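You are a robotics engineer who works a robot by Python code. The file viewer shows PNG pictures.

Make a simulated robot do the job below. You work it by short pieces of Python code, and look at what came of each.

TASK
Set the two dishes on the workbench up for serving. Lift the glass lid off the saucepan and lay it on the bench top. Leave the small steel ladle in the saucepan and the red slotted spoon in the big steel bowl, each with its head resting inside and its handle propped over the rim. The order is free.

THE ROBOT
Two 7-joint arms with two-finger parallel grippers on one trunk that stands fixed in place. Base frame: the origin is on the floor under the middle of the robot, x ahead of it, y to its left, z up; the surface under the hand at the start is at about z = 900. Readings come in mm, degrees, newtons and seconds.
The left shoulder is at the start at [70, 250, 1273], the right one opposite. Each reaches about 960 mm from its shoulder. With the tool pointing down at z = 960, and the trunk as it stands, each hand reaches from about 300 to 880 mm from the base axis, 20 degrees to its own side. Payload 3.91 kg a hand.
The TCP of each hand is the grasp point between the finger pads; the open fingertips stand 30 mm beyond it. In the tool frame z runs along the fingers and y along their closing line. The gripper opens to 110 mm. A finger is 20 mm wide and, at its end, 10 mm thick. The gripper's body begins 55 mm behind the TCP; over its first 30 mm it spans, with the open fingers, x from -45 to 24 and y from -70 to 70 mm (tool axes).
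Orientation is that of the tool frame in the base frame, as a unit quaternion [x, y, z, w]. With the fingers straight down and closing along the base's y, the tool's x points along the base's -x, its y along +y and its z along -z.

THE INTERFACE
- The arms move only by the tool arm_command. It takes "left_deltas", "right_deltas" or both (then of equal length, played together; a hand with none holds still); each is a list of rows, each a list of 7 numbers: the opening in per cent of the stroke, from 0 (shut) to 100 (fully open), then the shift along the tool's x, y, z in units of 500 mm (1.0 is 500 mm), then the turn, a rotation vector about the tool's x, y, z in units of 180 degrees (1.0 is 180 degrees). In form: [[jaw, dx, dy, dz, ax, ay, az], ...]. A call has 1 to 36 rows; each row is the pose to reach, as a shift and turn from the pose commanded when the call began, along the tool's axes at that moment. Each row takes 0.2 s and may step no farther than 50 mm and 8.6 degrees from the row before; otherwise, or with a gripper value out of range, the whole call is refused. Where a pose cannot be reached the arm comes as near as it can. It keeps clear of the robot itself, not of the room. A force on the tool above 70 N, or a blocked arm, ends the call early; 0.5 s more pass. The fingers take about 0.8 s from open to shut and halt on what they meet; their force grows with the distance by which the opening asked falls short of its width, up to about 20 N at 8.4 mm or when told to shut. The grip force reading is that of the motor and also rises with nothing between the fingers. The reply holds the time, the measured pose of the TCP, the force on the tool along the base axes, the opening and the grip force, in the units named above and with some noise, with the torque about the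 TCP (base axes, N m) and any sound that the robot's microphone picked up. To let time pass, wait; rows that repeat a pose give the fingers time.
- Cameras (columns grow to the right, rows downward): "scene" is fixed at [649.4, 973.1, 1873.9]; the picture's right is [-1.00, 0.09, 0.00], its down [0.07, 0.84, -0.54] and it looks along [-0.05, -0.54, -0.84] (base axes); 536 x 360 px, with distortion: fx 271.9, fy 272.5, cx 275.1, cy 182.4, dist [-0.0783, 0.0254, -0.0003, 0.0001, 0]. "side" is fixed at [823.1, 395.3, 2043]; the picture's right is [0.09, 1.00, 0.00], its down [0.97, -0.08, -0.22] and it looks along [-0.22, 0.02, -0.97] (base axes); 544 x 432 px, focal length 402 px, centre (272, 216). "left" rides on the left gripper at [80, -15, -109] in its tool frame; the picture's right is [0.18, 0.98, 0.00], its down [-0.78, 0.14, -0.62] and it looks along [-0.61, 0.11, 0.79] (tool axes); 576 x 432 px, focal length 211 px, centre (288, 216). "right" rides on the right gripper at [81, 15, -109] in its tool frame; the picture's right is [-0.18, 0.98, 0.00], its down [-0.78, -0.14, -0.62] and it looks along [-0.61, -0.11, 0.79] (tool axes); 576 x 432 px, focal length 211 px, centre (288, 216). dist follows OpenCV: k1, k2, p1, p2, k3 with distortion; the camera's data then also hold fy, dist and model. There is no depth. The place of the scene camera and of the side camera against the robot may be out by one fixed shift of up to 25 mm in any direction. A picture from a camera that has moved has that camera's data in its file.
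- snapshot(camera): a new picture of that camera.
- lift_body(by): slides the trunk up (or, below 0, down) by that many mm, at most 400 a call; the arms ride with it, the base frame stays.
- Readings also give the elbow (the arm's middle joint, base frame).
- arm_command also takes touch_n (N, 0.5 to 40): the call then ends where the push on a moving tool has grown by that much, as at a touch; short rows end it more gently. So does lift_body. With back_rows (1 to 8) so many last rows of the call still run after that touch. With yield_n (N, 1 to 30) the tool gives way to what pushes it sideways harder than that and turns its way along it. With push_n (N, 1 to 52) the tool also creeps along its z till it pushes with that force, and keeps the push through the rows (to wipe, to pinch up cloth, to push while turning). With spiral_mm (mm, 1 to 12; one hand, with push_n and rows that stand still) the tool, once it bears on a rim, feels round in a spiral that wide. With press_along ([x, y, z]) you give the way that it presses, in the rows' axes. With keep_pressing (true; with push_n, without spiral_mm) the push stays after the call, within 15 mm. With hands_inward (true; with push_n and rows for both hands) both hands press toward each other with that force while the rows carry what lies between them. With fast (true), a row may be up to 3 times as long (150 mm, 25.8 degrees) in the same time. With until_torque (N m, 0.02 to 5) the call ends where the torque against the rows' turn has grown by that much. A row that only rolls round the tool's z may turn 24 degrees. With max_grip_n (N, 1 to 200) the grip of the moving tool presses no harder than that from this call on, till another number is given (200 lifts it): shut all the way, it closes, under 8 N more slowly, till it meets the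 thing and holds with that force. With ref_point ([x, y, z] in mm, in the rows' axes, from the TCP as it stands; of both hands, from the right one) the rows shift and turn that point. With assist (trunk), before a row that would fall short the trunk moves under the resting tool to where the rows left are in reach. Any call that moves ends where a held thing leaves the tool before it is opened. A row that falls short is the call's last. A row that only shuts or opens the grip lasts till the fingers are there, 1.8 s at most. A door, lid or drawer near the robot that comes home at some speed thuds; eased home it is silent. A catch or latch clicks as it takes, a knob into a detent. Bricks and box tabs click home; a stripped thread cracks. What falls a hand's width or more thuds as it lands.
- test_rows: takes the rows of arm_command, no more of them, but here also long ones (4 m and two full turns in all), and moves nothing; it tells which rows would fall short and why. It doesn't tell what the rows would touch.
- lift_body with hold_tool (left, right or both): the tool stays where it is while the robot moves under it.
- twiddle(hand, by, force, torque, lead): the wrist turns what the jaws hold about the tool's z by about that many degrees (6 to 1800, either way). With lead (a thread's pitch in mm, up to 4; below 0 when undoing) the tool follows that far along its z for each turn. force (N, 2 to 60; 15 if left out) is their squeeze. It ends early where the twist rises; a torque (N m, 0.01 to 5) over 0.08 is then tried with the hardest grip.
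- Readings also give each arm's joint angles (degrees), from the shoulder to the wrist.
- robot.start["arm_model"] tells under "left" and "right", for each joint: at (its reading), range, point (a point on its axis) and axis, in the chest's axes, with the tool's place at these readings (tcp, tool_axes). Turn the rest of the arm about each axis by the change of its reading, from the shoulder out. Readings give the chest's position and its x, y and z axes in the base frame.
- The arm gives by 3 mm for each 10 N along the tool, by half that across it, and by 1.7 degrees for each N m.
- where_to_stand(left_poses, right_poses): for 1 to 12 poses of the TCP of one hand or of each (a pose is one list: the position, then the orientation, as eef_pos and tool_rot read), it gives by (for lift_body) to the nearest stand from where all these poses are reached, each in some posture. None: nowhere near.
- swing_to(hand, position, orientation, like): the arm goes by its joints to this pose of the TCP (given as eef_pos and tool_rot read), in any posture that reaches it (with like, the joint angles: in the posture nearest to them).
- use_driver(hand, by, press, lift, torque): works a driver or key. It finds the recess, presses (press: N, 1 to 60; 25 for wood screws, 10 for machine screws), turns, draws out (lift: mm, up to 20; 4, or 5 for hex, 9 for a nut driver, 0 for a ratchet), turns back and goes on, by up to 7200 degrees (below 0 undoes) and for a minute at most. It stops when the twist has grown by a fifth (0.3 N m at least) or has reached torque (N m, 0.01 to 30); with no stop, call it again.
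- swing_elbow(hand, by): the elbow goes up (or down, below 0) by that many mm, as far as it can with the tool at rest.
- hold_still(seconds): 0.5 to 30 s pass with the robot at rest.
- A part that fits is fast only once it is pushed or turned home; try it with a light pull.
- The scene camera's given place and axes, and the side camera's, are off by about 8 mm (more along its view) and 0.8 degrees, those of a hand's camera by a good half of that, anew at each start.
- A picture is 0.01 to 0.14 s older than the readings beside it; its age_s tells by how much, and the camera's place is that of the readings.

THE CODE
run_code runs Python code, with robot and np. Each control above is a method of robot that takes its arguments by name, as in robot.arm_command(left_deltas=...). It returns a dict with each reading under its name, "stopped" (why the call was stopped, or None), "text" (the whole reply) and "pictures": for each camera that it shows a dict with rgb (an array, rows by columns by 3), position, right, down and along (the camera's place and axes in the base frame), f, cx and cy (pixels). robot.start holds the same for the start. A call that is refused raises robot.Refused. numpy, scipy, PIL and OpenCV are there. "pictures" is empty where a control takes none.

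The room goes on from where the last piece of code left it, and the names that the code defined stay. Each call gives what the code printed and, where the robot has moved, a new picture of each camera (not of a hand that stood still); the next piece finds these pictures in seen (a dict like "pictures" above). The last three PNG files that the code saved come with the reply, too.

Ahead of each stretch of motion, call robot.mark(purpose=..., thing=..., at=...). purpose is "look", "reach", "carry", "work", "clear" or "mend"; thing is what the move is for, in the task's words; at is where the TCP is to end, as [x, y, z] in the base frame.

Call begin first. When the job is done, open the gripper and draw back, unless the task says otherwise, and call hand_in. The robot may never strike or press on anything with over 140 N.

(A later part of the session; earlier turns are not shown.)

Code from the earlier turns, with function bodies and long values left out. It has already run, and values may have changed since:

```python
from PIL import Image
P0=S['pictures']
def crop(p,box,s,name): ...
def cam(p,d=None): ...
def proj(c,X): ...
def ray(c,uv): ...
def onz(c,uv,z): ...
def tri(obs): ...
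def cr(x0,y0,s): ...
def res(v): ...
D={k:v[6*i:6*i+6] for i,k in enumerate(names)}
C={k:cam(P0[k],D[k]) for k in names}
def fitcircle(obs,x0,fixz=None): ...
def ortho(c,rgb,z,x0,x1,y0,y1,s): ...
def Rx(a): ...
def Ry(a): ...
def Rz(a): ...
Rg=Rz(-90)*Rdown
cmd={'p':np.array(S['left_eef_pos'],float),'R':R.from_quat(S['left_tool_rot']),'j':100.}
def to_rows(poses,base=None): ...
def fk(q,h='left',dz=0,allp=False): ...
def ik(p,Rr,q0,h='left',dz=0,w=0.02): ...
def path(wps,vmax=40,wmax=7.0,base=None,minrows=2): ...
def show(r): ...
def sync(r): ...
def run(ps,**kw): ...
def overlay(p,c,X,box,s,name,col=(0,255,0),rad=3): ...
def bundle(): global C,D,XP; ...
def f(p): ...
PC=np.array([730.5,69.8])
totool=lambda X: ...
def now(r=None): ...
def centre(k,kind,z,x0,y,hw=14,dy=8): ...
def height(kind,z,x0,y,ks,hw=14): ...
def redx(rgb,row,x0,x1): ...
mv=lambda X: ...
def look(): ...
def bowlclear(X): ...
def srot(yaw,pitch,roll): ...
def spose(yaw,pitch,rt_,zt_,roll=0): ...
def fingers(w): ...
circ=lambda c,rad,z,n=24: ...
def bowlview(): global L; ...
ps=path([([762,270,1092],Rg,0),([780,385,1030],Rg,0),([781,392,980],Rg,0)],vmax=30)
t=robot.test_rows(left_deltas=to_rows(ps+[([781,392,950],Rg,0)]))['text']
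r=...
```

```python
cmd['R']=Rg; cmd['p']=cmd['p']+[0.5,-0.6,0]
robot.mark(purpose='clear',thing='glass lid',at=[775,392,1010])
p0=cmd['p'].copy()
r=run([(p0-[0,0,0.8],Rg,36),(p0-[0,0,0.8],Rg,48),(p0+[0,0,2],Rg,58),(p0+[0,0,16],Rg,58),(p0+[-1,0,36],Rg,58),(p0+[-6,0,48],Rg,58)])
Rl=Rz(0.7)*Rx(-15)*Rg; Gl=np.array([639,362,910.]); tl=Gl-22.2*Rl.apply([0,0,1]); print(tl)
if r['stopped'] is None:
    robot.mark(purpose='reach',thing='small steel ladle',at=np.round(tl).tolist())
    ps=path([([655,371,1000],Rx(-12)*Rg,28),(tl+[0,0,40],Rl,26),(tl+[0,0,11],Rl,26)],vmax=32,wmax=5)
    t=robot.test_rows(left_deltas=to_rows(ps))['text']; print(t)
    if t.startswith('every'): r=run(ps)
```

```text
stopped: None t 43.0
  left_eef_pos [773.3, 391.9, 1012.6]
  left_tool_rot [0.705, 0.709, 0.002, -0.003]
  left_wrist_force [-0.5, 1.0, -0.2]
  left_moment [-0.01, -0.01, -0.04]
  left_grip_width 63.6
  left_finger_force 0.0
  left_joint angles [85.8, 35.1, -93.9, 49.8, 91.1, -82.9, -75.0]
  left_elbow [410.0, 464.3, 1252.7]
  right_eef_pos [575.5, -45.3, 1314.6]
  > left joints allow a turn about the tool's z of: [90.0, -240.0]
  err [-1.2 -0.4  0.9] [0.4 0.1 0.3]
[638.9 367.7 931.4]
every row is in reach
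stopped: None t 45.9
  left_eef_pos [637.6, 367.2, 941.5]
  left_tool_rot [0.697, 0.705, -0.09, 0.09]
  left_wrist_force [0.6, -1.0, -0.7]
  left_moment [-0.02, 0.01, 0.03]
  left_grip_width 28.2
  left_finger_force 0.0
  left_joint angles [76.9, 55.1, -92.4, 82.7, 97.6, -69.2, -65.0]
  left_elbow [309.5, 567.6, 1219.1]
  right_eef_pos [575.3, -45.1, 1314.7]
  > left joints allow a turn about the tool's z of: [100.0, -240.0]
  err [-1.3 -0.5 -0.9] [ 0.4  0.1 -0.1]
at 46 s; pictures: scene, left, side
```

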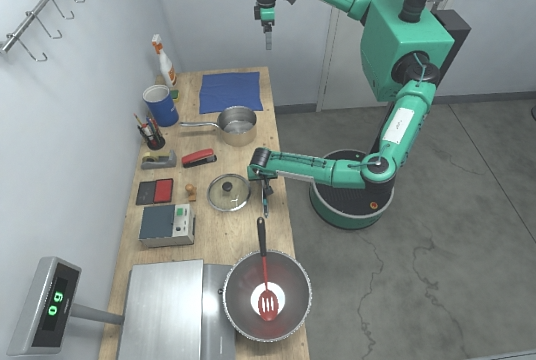

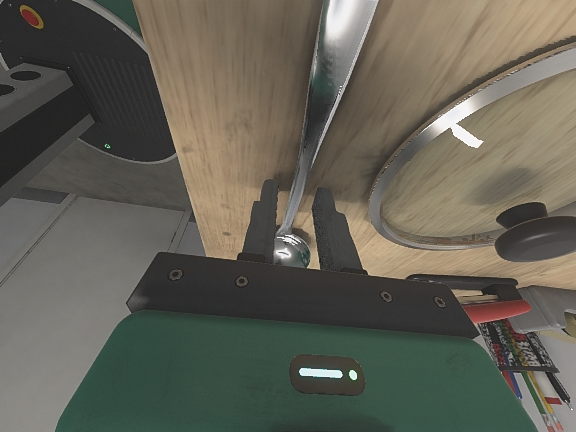

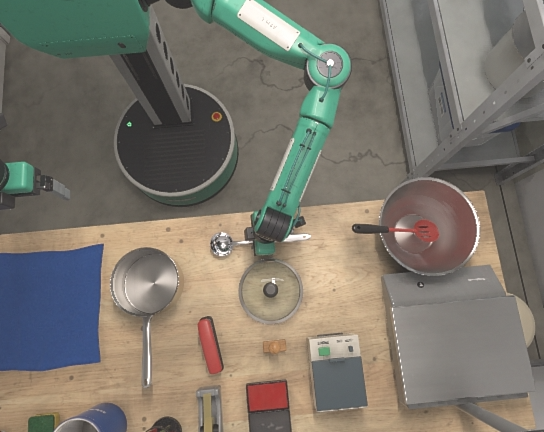

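```python
P8=dict(seen); c8=cam(P8['left'],D['left']); p,Rr=now()
hy=np.array([298,325,345,365,385,410,435,505,524.]); hz=np.array([910,910,910.3,909.7,908.3,907,905.5,900.7,900.2]); hx=np.interp(hy,[298,435,524],[639.8,638.3,635.5])
H=np.c_[hx,hy,hz]
overlay(P8['left'],c8,H,(230,0,410,280),4,'a.png')
print(Rr.inv().apply(H-p))
X=circ(PC,88,993)+circ(PC,82,993)+[[*PC,903]]
overlay(P8['side'],C['side'],X,(100,235,195,330),10,'b.png')
overlay(P8['scene'],C['scene'],X,(205,95,270,155),14,'c.png')
```

```text
[[-59.    1.5  48. ]
 [-32.9   1.5  41.1]
 [-13.6   1.5  35.8]
 [  5.9   1.5  31.3]
 [ 25.6   1.5  27.6]
 [ 50.1   1.5  22.6]
 [ 74.7   1.5  17.7]
 [143.6   0.1   4.7]
 [162.2  -0.3   0.3]]
at 46 s; pictures: a.png, b.png, c.png
```

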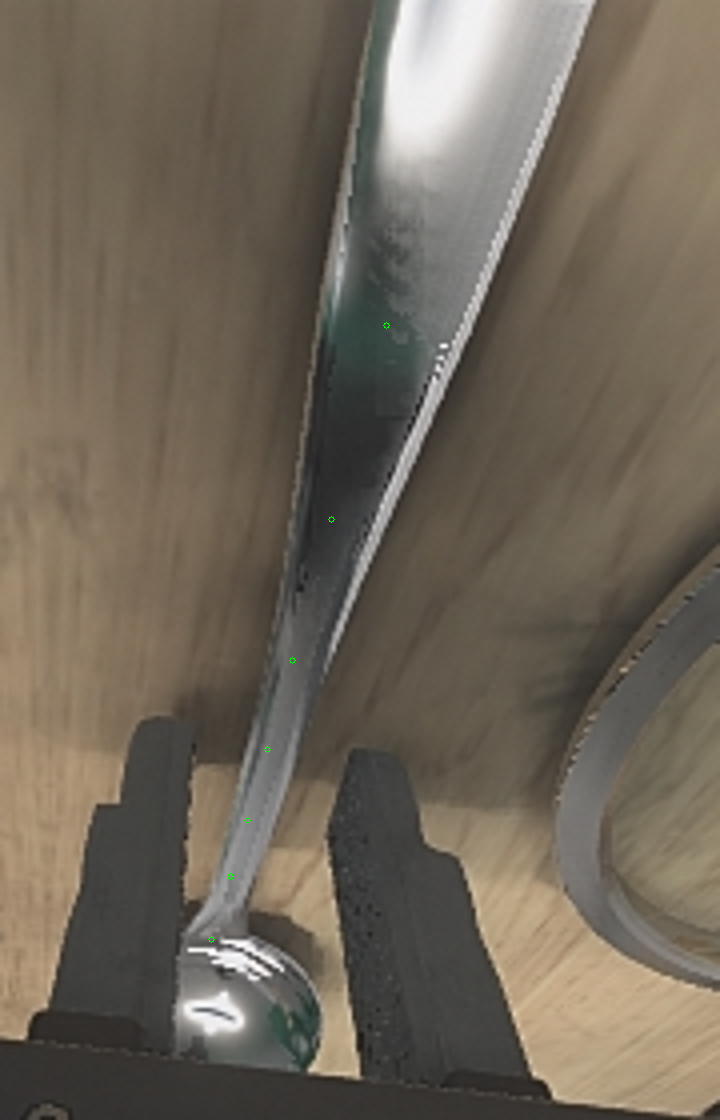

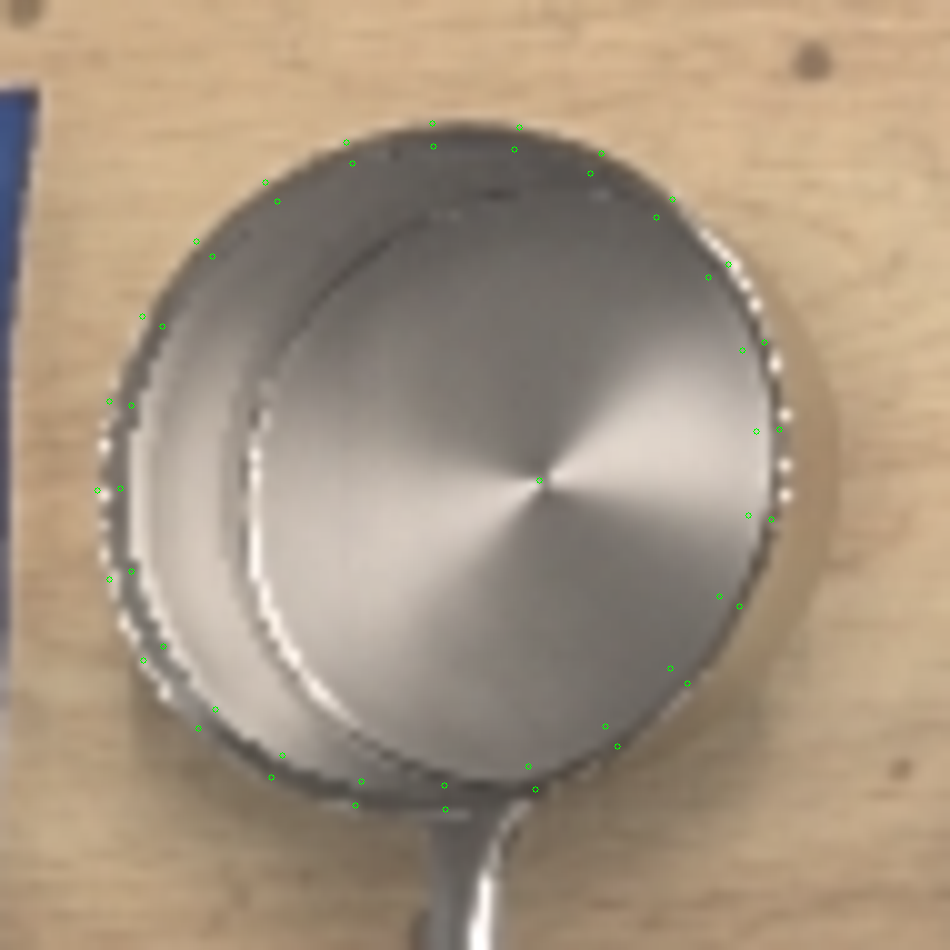

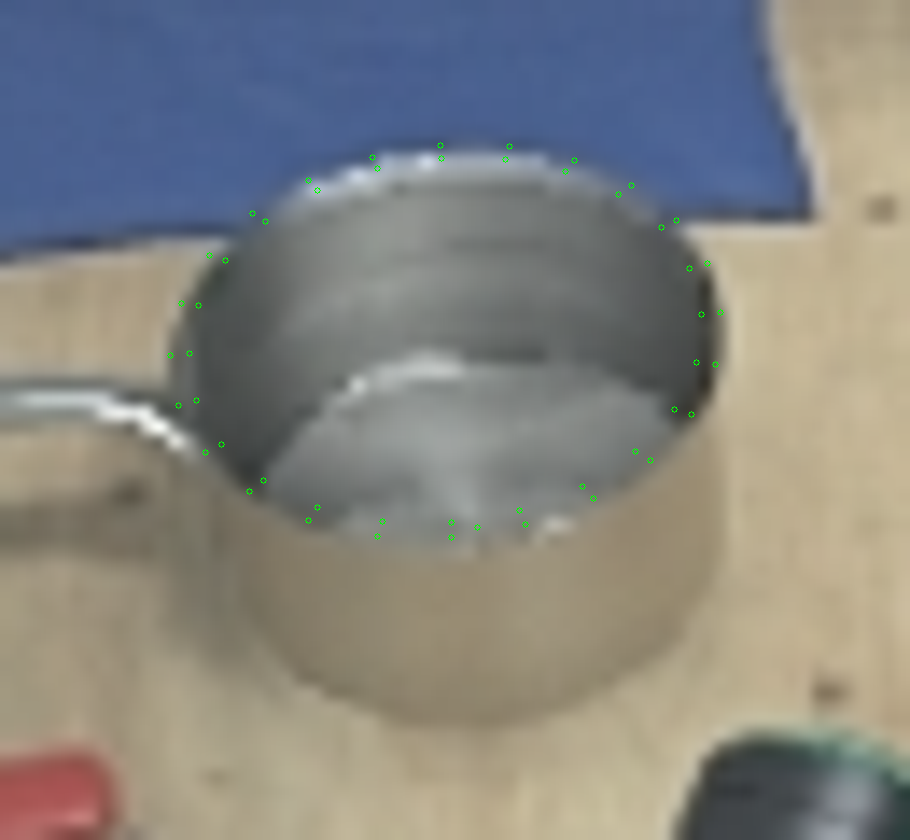

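```python
p0=cmd['p'].copy()
r=run([(p0+[dx,0,-d],Rl,26) for dx,d in ((1,3),(1.8,6),(2,8),(2,9.3),(2,10.3))],touch_n=3)
if r['stopped']: cmd['R']=Rl
r=run([(cmd['p'],Rl,0)])
```

```text
stopped: None t 47.2
  left_eef_pos [641.5, 367.5, 932.3]
  left_tool_rot [0.698, 0.705, -0.089, 0.091]
  left_wrist_force [-1.0, -1.1, -0.4]
  left_moment [-0.01, 0.01, 0.03]
  left_grip_width 28.1
  left_finger_force 0.0
  left_joint angles [75.9, 54.4, -92.4, 81.3, 97.4, -68.4, -65.8]
  left_elbow [309.4, 562.1, 1215.1]
  right_eef_pos [575.3, -45.1, 1314.7]
  > left joints allow a turn about the tool's z of: [100.0, -240.0]
  err [ 0.6 -0.2  0.2] [ 0.4 -0.1 -0.1]
stopped: None t 47.9
  left_eef_pos [641.6, 367.6, 932.3]
  left_tool_rot [0.698, 0.705, -0.09, 0.091]
  left_wrist_force [0.0, -0.4, 0.1]
  left_moment [-0.03, -0.02, 0.04]
  left_grip_width 8.9
  left_finger_force 20.3
  left_joint angles [75.9, 54.4, -92.3, 81.2, 97.5, -68.4, -65.9]
  left_elbow [309.4, 562.1, 1215.1]
  right_eef_pos [575.3, -45.2, 1314.7]
  > left joints allow a turn about the tool's z of: [100.0, -240.0]
  err [ 0.7 -0.1  0.2] [ 0.3 -0.  -0.1]
at 48 s; pictures: scene, left, side
```

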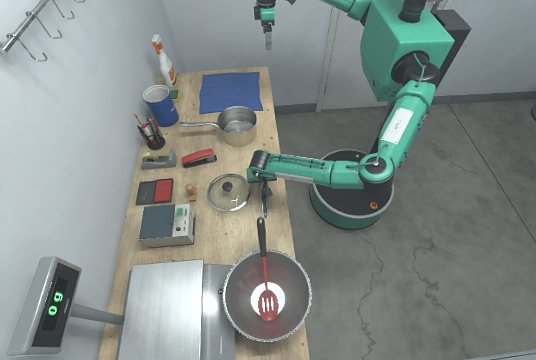

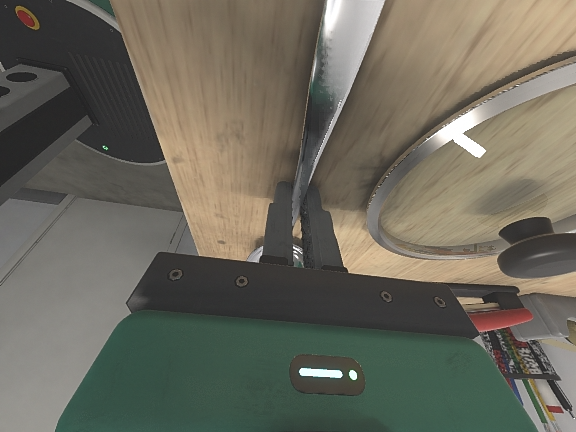

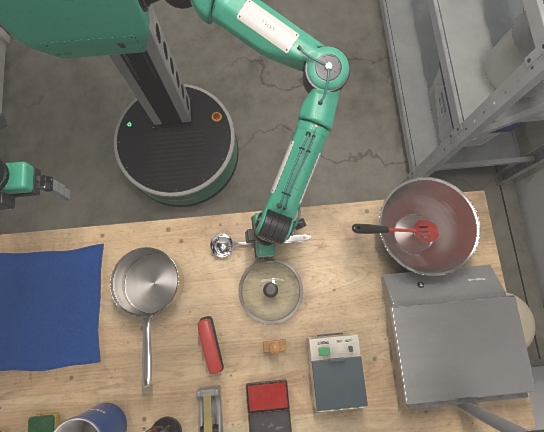

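```python
P9=dict(seen); gp,gR=now()
robot.mark(purpose='carry',thing='small steel ladle',at=[731,105,987])
r=run([(cmd['p']+[0,-d*0.15,d],Rl,0) for d in (5,15,28,35)])
L=look()
Image.fromarray(np.hstack([P9['left']['rgb'][:280,220:420],L['left']['rgb'][:280,220:420]])).resize((1200,840),Image.BICUBIC).save('a.png')
# ladle model
cc=np.array([642.6,268.7,921.2]); Rc=Rx(-22.3); dep=19.0; rs=(34**2+dep**2)/(2*dep)
cupW=np.array([cc+Rc.apply([rr*np.cos(a),rr*np.sin(a),rs-dep-np.sqrt(rs**2-rr**2)]) for rr in np.linspace(0,34,12) for a in np.linspace(0,2*np.pi,36,endpoint=False)])
print('cup low',cupW[:,2].min())
ysl=np.arange(298,525,2.); hW=np.c_[np.interp(ysl,hy,hx)+2.6,ysl,np.interp(ysl,hy,hz)-1.2]
cupT,hT,ccT=totool(cupW),totool(hW),totool(cc)
p,Rr=now(); X=p+Rr.apply(np.r_[cupT[-36::3],hT[::14]])
overlay(L['side'],C['side'],X,(190,200,330,280),8,'b.png'); overlay(L['scene'],C['scene'],X,(230,130,300,220),10,'c.png')
```

```text
stopped: None t 49.0
  left_eef_pos [642.3, 362.1, 965.9]
  left_tool_rot [0.698, 0.705, -0.09, 0.09]
  left_wrist_force [-0.1, -0.2, -0.5]
  left_moment [0.01, 0.0, 0.03]
  left_grip_width 8.9
  left_finger_force 20.1
  left_joint angles [78.3, 55.1, -90.9, 83.4, 97.7, -71.8, -63.8]
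  left_elbow [309.4, 563.8, 1227.3]
  right_eef_pos [575.3, -45.1, 1314.7]
  > left joints allow a turn about the tool's z of: [100.0, -240.0]
  err [ 1.4 -0.4 -1.2] [ 0.4  0.1 -0.1]
cup low 900.6366856184839
at 49 s; pictures: scene, left, side, a.png, b.png, c.png
```

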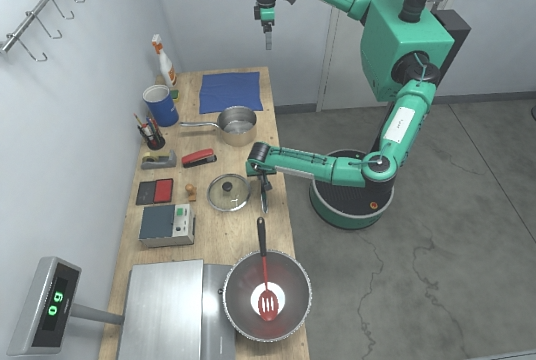

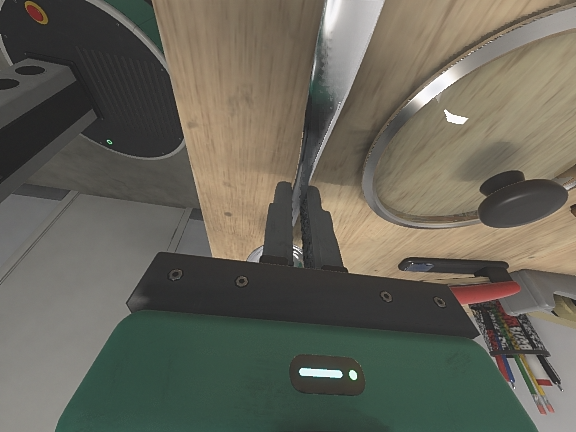

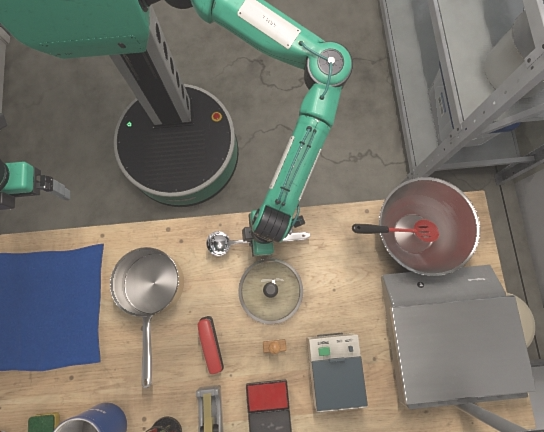

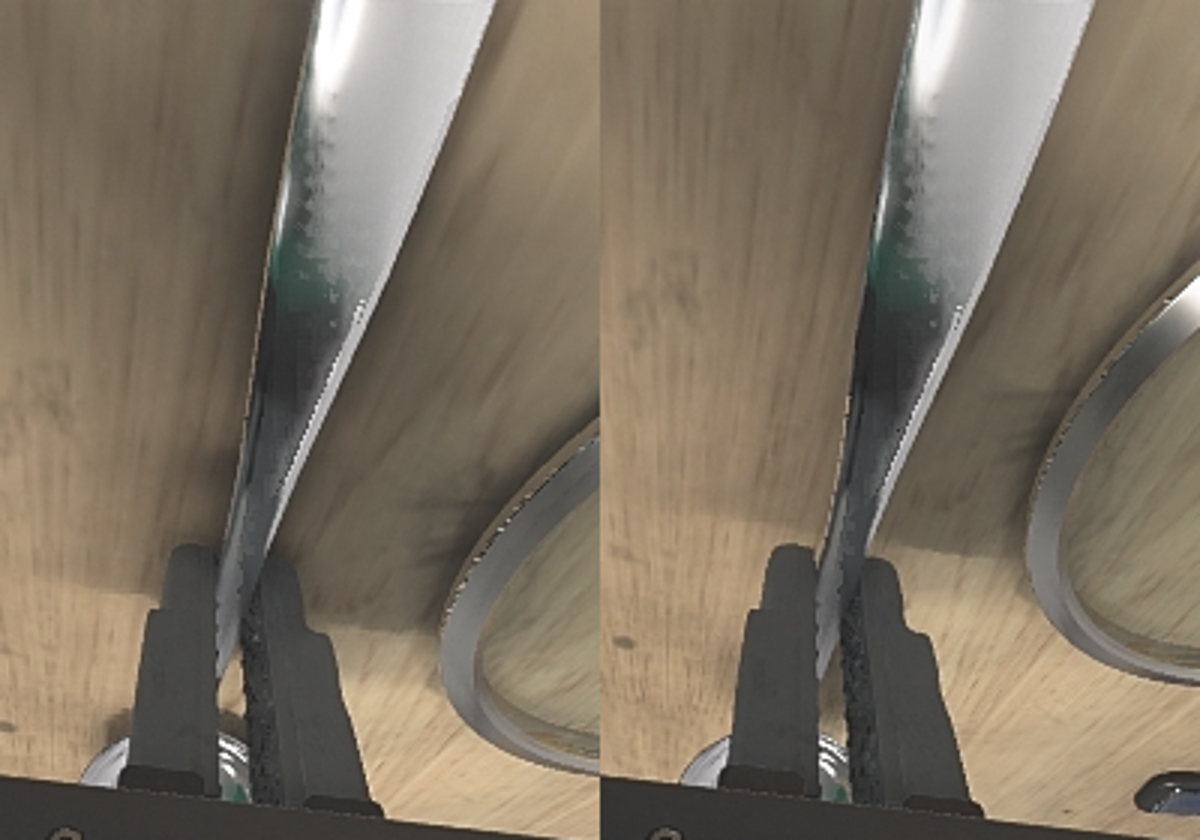

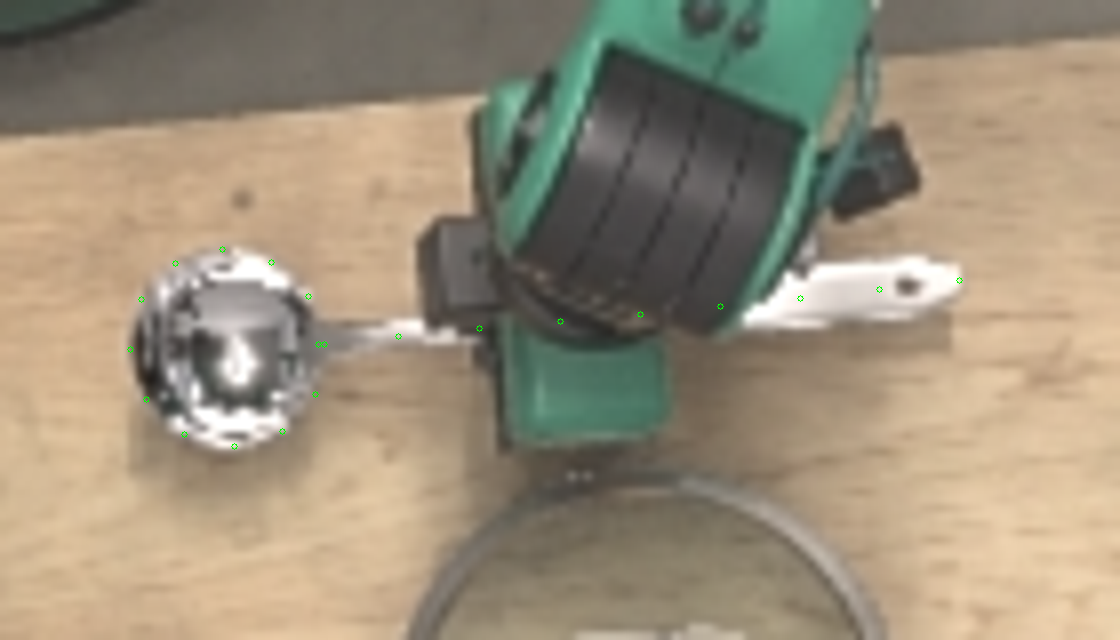

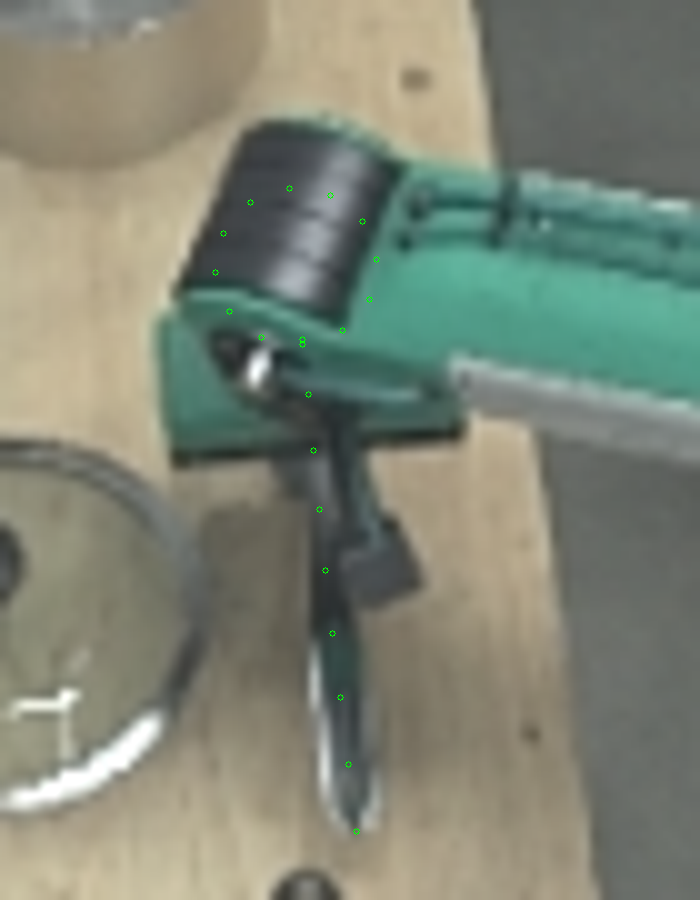

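```python
dep=20.8; rs=(34**2+dep**2)/(2*dep)
cupW=np.array([cc+Rc.apply([rr*np.cos(a),rr*np.sin(a),rs-dep-np.sqrt(rs**2-rr**2)]) for rr in np.linspace(0,34,12) for a in np.linspace(0,2*np.pi,36,endpoint=False)]); cupT=totool(cupW); print(cupW[:,2].min())
PC=np.array([730.8,70.4]); ZF=904.; ZR=992.
def panclear(X):
    rr=np.linalg.norm(X[:,:2]-PC,axis=1); z=X[:,2]
    wall=np.hypot(np.maximum(0,np.maximum(np.interp(z,[ZF,ZR],[82,84.5])-rr,rr-88)),np.maximum(0,z-ZR))
    return np.minimum(wall,np.where(rr<85,z-ZF,999))
def lrot(ph): return Rx(ph)*Rz(-0.7)*gR
def lpose(ph,rc,h):
    Rr=lrot(ph); p=np.r_[PC[0],PC[1]-rc,0]-Rr.apply(ccT); p[2]+=ZF+h-(p+Rr.apply(cupT))[:,2].min(); return p,Rr
body=np.array([[x,y,z] for x in (-45,-10,24) for y in np.linspace(-70,70,15) for z in (-55,-85)])
for rc in (42,45,48):
  for ph in (32,33,34,35,36,37):
    p,Rr=lpose(ph,rc,0); Hh=p+Rr.apply(hT); gap=np.interp(PC[1]+85,Hh[:,1],Hh[:,2])-ZR
    print(rc,ph,p,'gap %.1f'%gap,'at',np.interp(PC[1]+85,Hh[:,1],ysl).round(),'lip r',np.linalg.norm((p+Rr.apply(cupT))[:,:2]-PC,axis=1).max().round(1),'fing',panclear(p+Rr.apply(fingers(32))).min().round(),'body',panclear(p+Rr.apply(body)).min().round())
pre=lpose(34,40,16); fin=lpose(34,45,0)
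ps=path([([660,335,1030],lrot(3),0),([700,255,1075],lrot(12),0),([730,150,1072],lrot(26),0),(*lpose(33,34,48),0),(pre[0],pre[1],0)],vmax=30,wmax=4.5)
m=[[panclear(p+Rr.apply(T)).min().round() for T in (cupT,hT,fingers(9),body)] for p,Rr,j in ps]; print(np.array(m).T)
print(robot.test_rows(left_deltas=to_rows(ps+[(*fin,0)]))['text'])
```

```text
899.1138809124246
42 32 [731.  106.4 986.9] gap -5.7 at 409.0 lip r 75.5 fing 23.0 body 36.0
42 33 [731.  105.3 988.3] gap -2.8 at 410.0 lip r 75.4 fing 24.0 body 36.0
42 34 [731.  104.2 989.6] gap 0.1 at 411.0 lip r 75.3 fing 25.0 body 36.0
42 35 [731.  103.1 991. ] gap 3.1 at 413.0 lip r 75.2 fing 25.0 body 36.0
42 36 [731.  101.9 992.4] gap 6.2 at 414.0 lip r 75.0 fing 26.0 body 36.0
42 37 [731.  100.7 993.8] gap 9.3 at 416.0 lip r 74.9 fing 27.0 body 36.0
45 32 [731.  103.4 986.9] gap -4.0 at 412.0 lip r 78.5 fing 26.0 body 35.0
45 33 [731.  102.3 988.3] gap -1.1 at 414.0 lip r 78.4 fing 27.0 body 35.0
45 34 [731.  101.2 989.6] gap 1.9 at 415.0 lip r 78.3 fing 27.0 body 36.0
45 35 [731.  100.1 991. ] gap 5.0 at 416.0 lip r 78.2 fing 28.0 body 36.0
45 36 [731.   98.9 992.4] gap 8.1 at 418.0 lip r 78.0 fing 29.0 body 36.0
45 37 [731.   97.7 993.8] gap 11.3 at 419.0 lip r 77.9 fing 29.0 body 36.0
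48 32 [731.  100.4 986.9] gap -2.4 at 416.0 lip r 81.5 fing 29.0 body 35.0
48 33 [731.   99.3 988.3] gap 0.6 at 417.0 lip r 81.4 fing 29.0 body 35.0
48 34 [731.   98.2 989.6] gap 3.7 at 418.0 lip r 81.3 fing 30.0 body 35.0
48 35 [731.   97.1 991. ] gap 6.8 at 420.0 lip r 81.2 fing 30.0 body 35.0
48 36 [731.   95.9 992.4] gap 10.0 at 421.0 lip r 81.0 fing 31.0 body 36.0
48 37 [731.   94.7 993.8] gap 13.3 at 423.0 lip r 80.9 fing 32.0 body 36.0
[[ 90.  82.  71.  60.  48.  40.  31.  27.  32.  46.  51.  28.  15.  11.
   10.]
 [149. 141. 127. 110.  93.  77.  59.  44.  39.  44.  51.  47.  33.  20.
   13.]
 [194. 186. 173. 157. 139. 121. 102.  81.  63.  52.  49.  40.  27.  26.
   27.]
 [180. 179. 177. 172. 166. 160. 150. 140. 134. 130. 125. 107.  80.  61.
   52.]]
every row is in reach
at 49 s; pictures: scene, side
```

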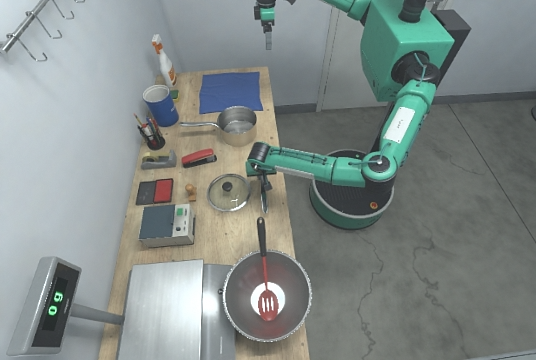

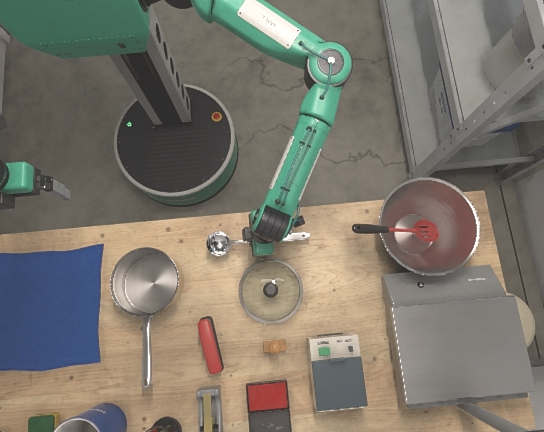

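```python
robot.mark(purpose='carry',thing='small steel ladle',at=[731,100,989])
r=run(ps)
def panview():
    global L
    L=look(); p,Rr=now()
    X=list(p+Rr.apply(np.r_[cupT[-36::3],hT[::14]]))+circ(PC,88,ZR)
    overlay(L['left'],cam(L['left'],D['left']),X,(0,0,576,300),2,'a.png')
    overlay(L['scene'],C['scene'],X,(195,80,285,170),10,'b.png')
    overlay(L['side'],C['side'],X,(90,220,230,340),7,'c.png')
    Hh=p+Rr.apply(hT); print('gap',np.interp(PC[1]+85,Hh[:,1],Hh[:,2])-ZR,'floor',(p+Rr.apply(cupT))[:,2].min()-ZF,'cc',p+Rr.apply(ccT)-[*PC,0])
panview()
```

```text
stopped: None t 53.1
  left_eef_pos [731.9, 106.4, 1004.2]
  left_tool_rot [0.698, 0.696, 0.119, -0.119]
  left_wrist_force [0.4, 0.4, -1.1]
  left_moment [0.0, -0.01, -0.03]
  left_grip_width 8.9
  left_finger_force 19.9
  left_joint angles [88.4, 9.7, -102.6, 57.9, 82.4, -92.5, -41.3]
  left_elbow [467.6, 296.2, 1260.5]
  right_eef_pos [577.0, -47.0, 1314.7]
  > left joints allow a turn about the tool's z of: [130.0, -210.0]
  err [ 0.9  0.2 -1.4] [ 0.1 -0.  -0. ]
gap 13.426459581434074 floor 14.449649321100196 cc [  0.9 -39.7 939.6]
at 53 s; pictures: scene, left, side, a.png, b.png, c.png
```

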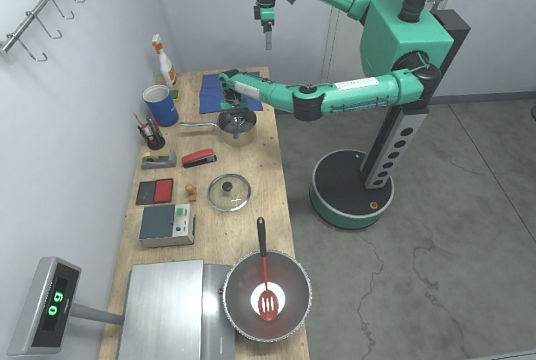

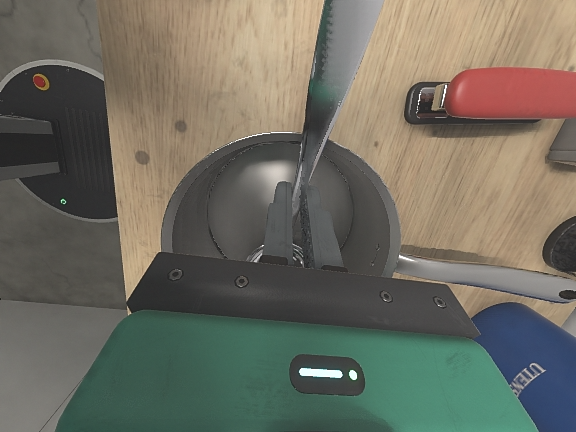

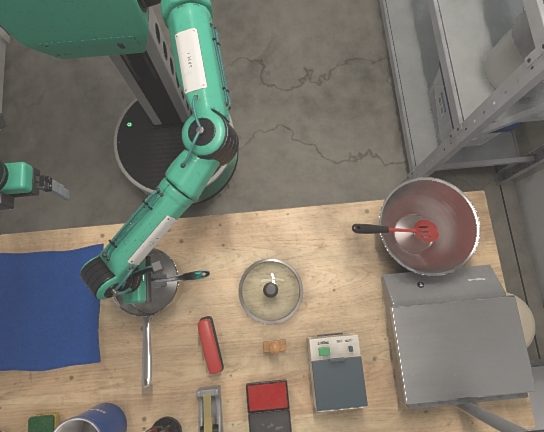

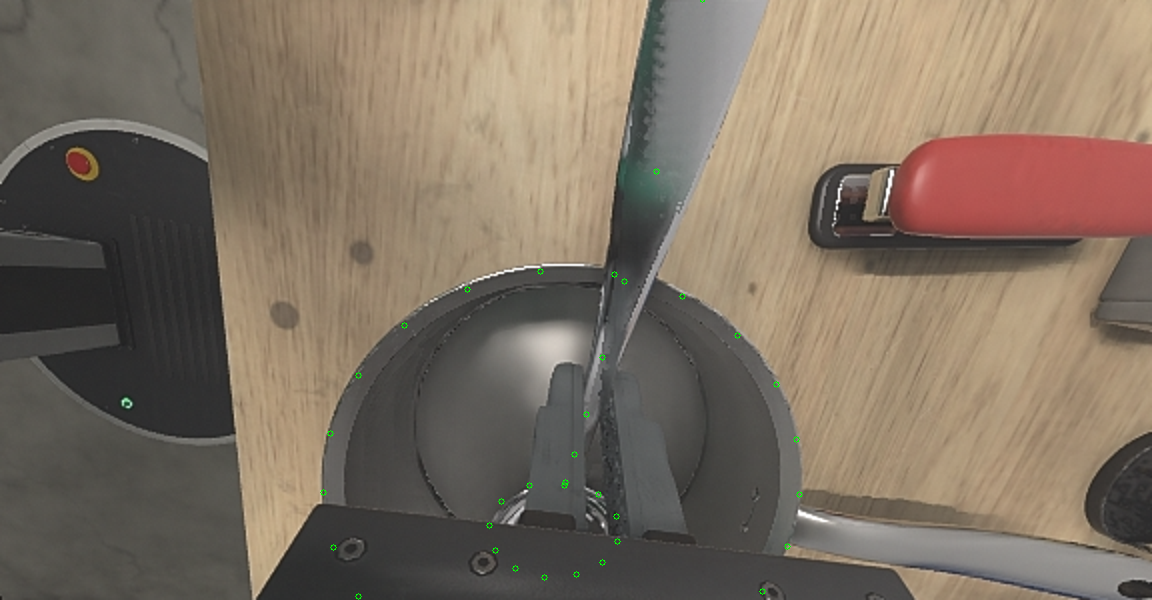

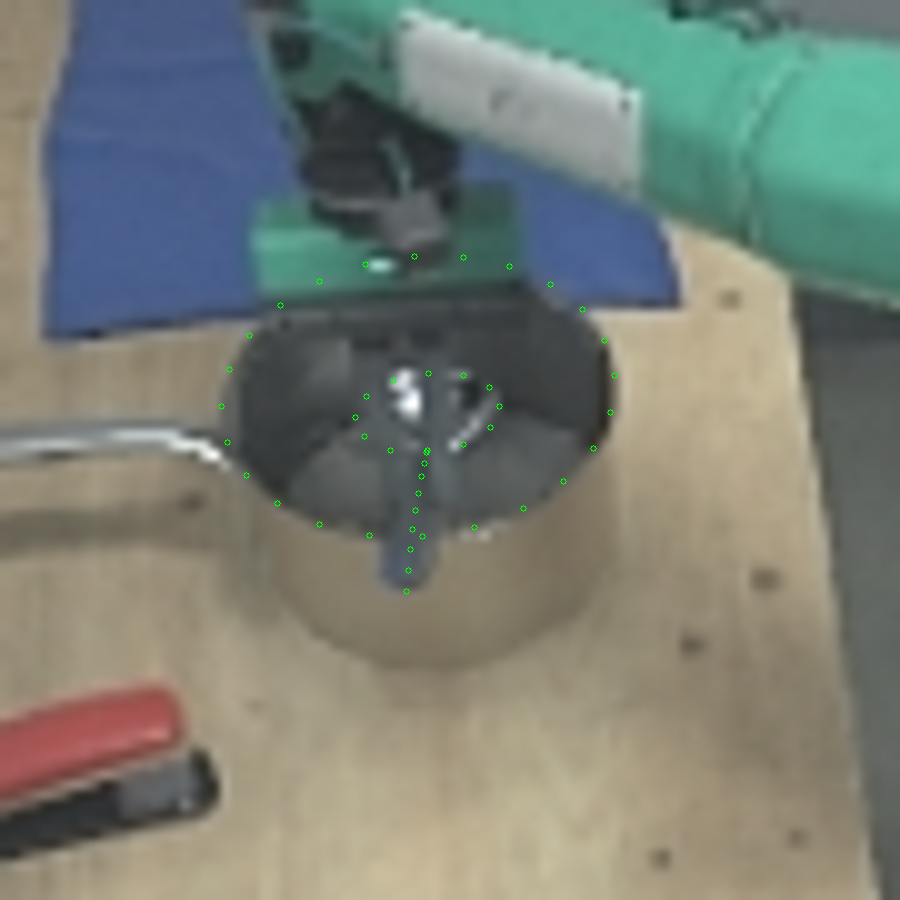

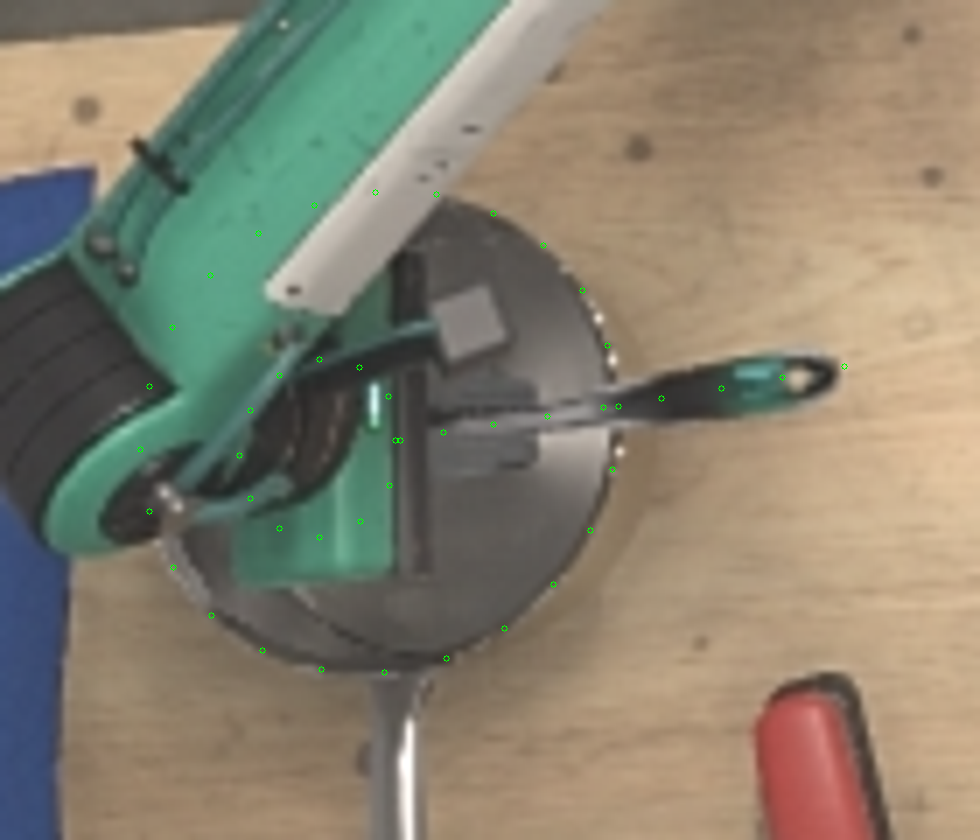

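```python
ps=[(*lpose(ph,rc,h),0) for ph,rc,h in [(33.8,42,12.5),(33.6,44,9),(33.5,45,6),(33.5,45,4),(33.5,45,2.5),(33.5,45,1),(33.5,45,-0.5),(33.5,45,-2)]]
r=run(ps,touch_n=2); panview()
```

```text
stopped: stopped in row 7 (left hand): the force on the tool changed by as much as was asked; the commanded pose now lies on the row's line, as far along as the tool got t 55.1
  left_eef_pos [732.0, 102.0, 988.7]
  left_tool_rot [0.699, 0.697, 0.115, -0.116]
  left_wrist_force [0.0, 0.7, 0.8]
  left_moment [-0.04, 0.02, -0.02]
  left_grip_width 8.9
  left_finger_force 20.2
  left_joint angles [87.4, 8.9, -103.7, 56.7, 82.9, -90.8, -41.4]
  left_elbow [469.8, 293.9, 1252.3]
  right_eef_pos [577.0, -47.1, 1314.6]
  > left joints allow a turn about the tool's z of: [130.0, -210.0]
  > stopped in row 7 (left hand): the force on the tool changed by as much as was asked; the commanded pose now lies on the row's line, as far along as the tool got
  err [0. 0. 0.] [0. 0. 0.]
gap -0.023735910280493044 floor -0.24644130883802973 cc [  0.9 -44.8 924.9]
at 55 s; pictures: scene, left, side, a.png, b.png, c.png
```

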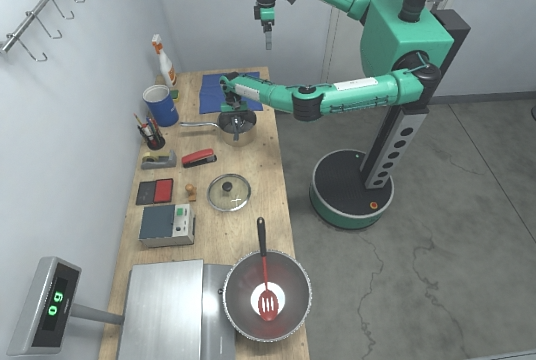

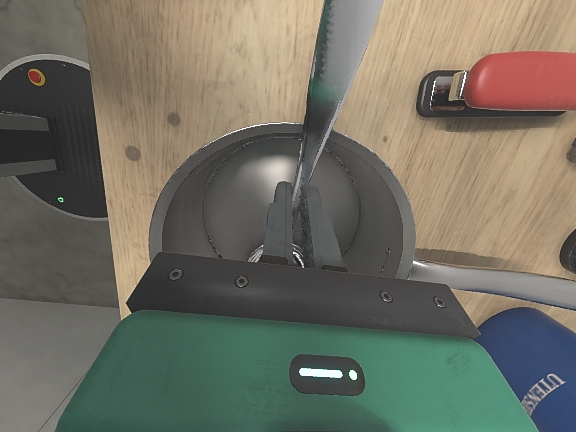

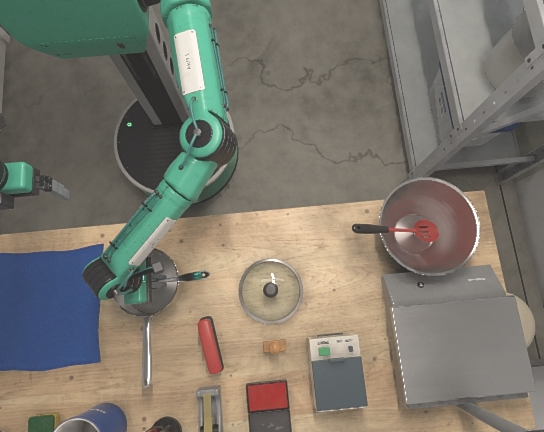

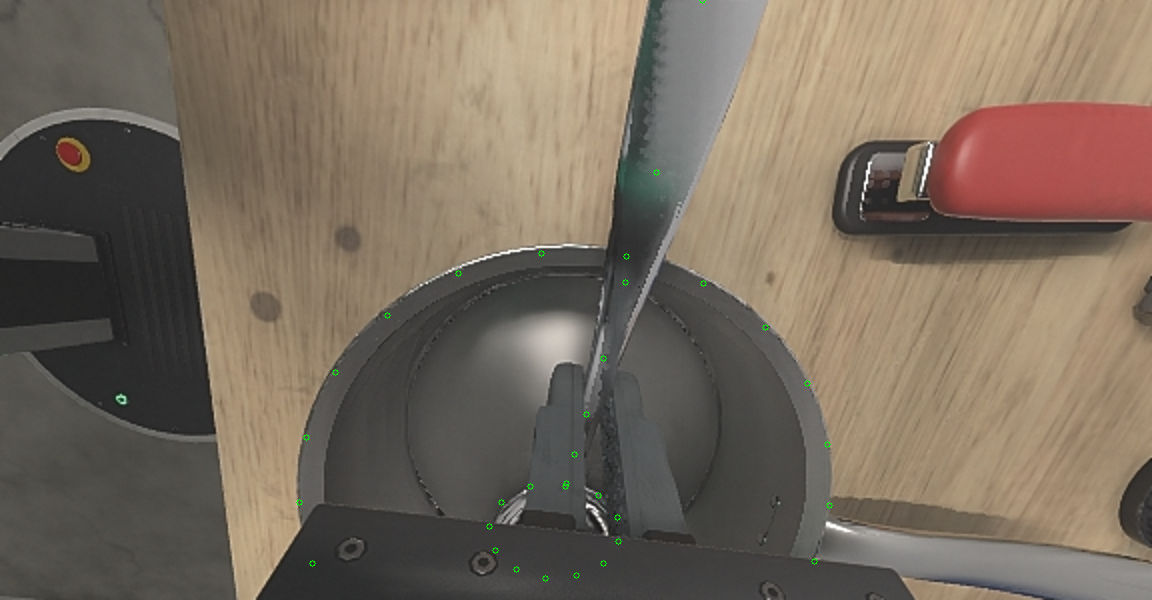

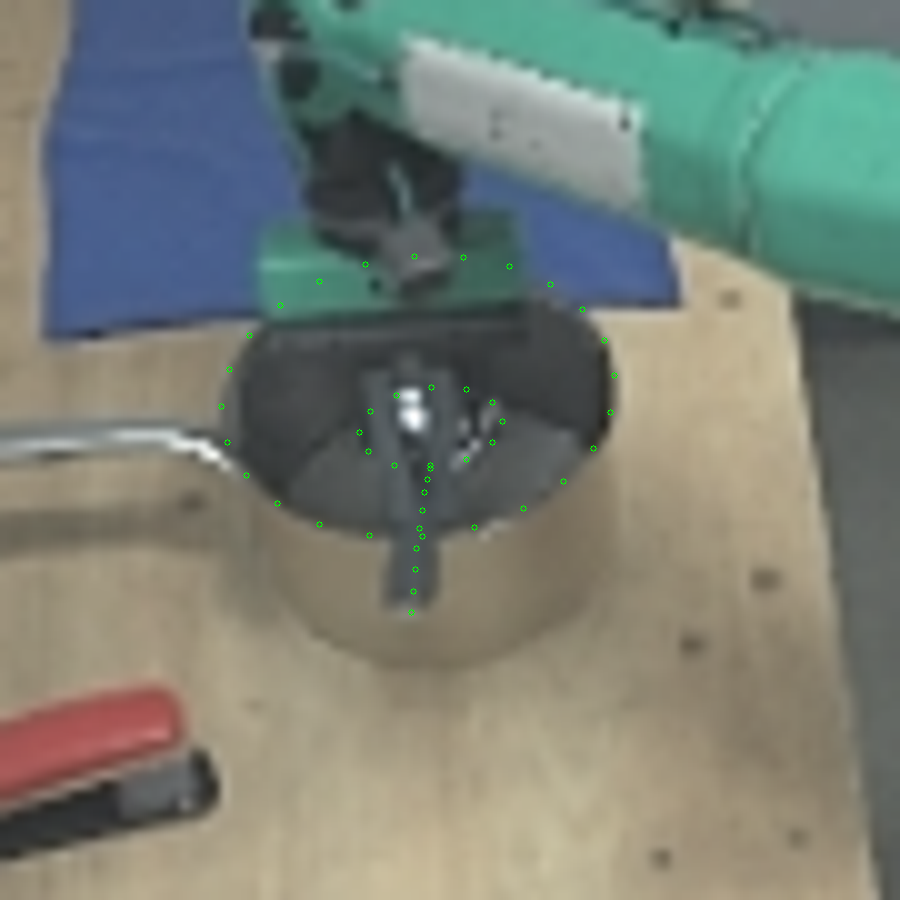

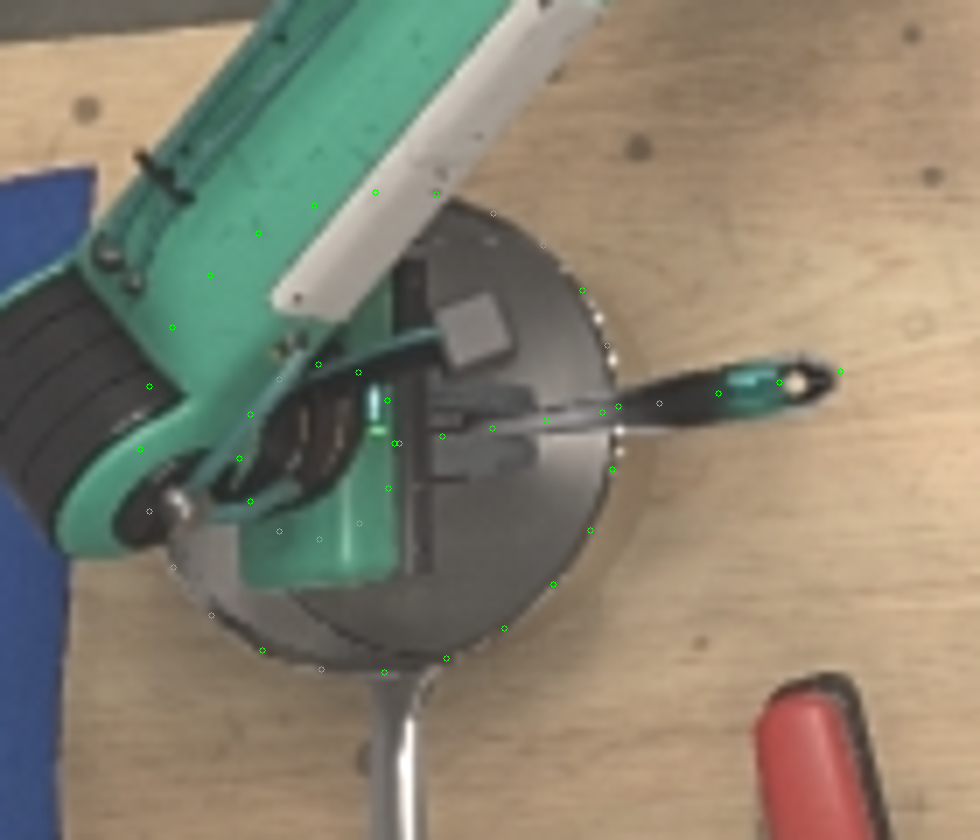

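```python
robot.mark(purpose='clear',thing='small steel ladle',at=[600,300,1230])
r=run([(cmd['p'],cmd['R'],j) for j in (14,22,30)])
```

```text
stopped: None t 56.0
  left_eef_pos [732.2, 101.6, 988.5]
  left_tool_rot [0.699, 0.696, 0.115, -0.117]
  left_wrist_force [-0.1, 1.0, 0.2]
  left_moment [-0.02, 0.01, -0.01]
  left_grip_width 33.0
  left_finger_force 0.0
  left_joint angles [87.4, 8.8, -103.7, 56.4, 82.9, -90.9, -41.5]
  left_elbow [469.6, 292.4, 1256.3]
  right_eef_pos [576.9, -47.1, 1314.7]
  > left joints allow a turn about the tool's z of: [130.0, -210.0]
  err [ 0.2 -0.4 -0.2] [ 0.1  0.1 -0.1]
at 56 s; pictures: scene, left, side
```

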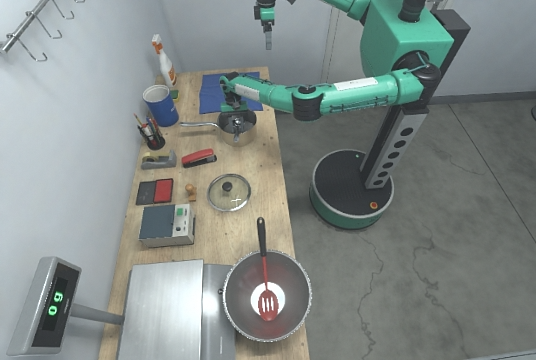

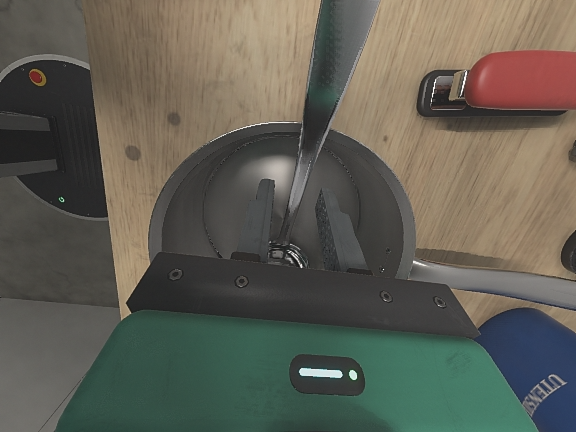

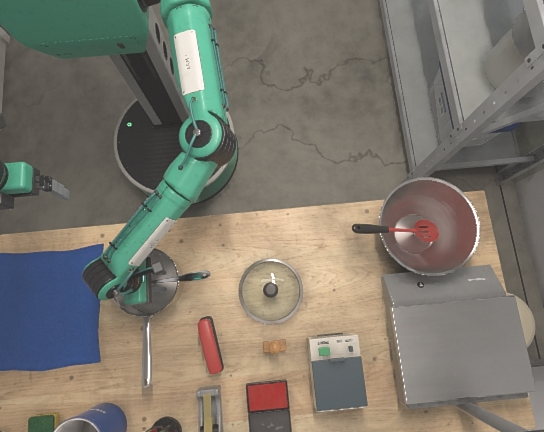

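```python
p0=cmd['p'].copy(); R0=cmd['R']
ps=path([(p0+[0,-6,65],R0,32),([705,135,1150],Rx(8)*Rg,80),([600,260,1220],Rg,100)],vmax=36)
t=robot.test_rows(left_deltas=to_rows(ps))['text']; print(t)
if t.startswith('every'):
    robot.mark(purpose='clear',thing='small steel ladle',at=[600,260,1220])
    r=run(ps)
    import time
    La=look(); time.sleep(2); L=look()
    overlay(L['side'],C['side'],[],(90,160,500,400),3,'a.png')
    Image.fromarray(np.hstack([P0['scene']['rgb'][20:360,110:330],L['scene']['rgb'][20:360,110:330]])).resize((1320,1020),Image.BICUBIC).save('b.png')
    d=np.abs(L['side']['rgb'].astype(int)-P0['side']['rgb']); d2=np.abs(L['side']['rgb'].astype(int)-La['side']['rgb'])
    Image.fromarray(np.clip(np.vstack([d[160:],d2[160:]])*3,0,255).astype('uint8')).resize((1088,1088)).save('c.png')
```

```text
every row is in reach
stopped: None t 59.4
  left_eef_pos [598.8, 259.0, 1220.0]
  left_tool_rot [0.707, 0.707, 0.003, -0.001]
  left_wrist_force [0.8, 0.3, 0.0]
  left_moment [0.02, 0.02, 0.0]
  left_grip_width 109.3
  left_finger_force 0.0
  left_joint angles [103.5, 46.9, -88.5, 97.2, 100.1, -100.1, -38.8]
  left_elbow [352.6, 527.1, 1345.1]
  right_eef_pos [576.1, -45.6, 1313.2]
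  > left joints allow a turn about the tool's z of: [130.0, -210.0]
  err [-1.2 -1.   0. ] [ 0.3 -0.2 -0. ]
at 59 s; pictures: scene, left, side, a.png, b.png, c.png
```

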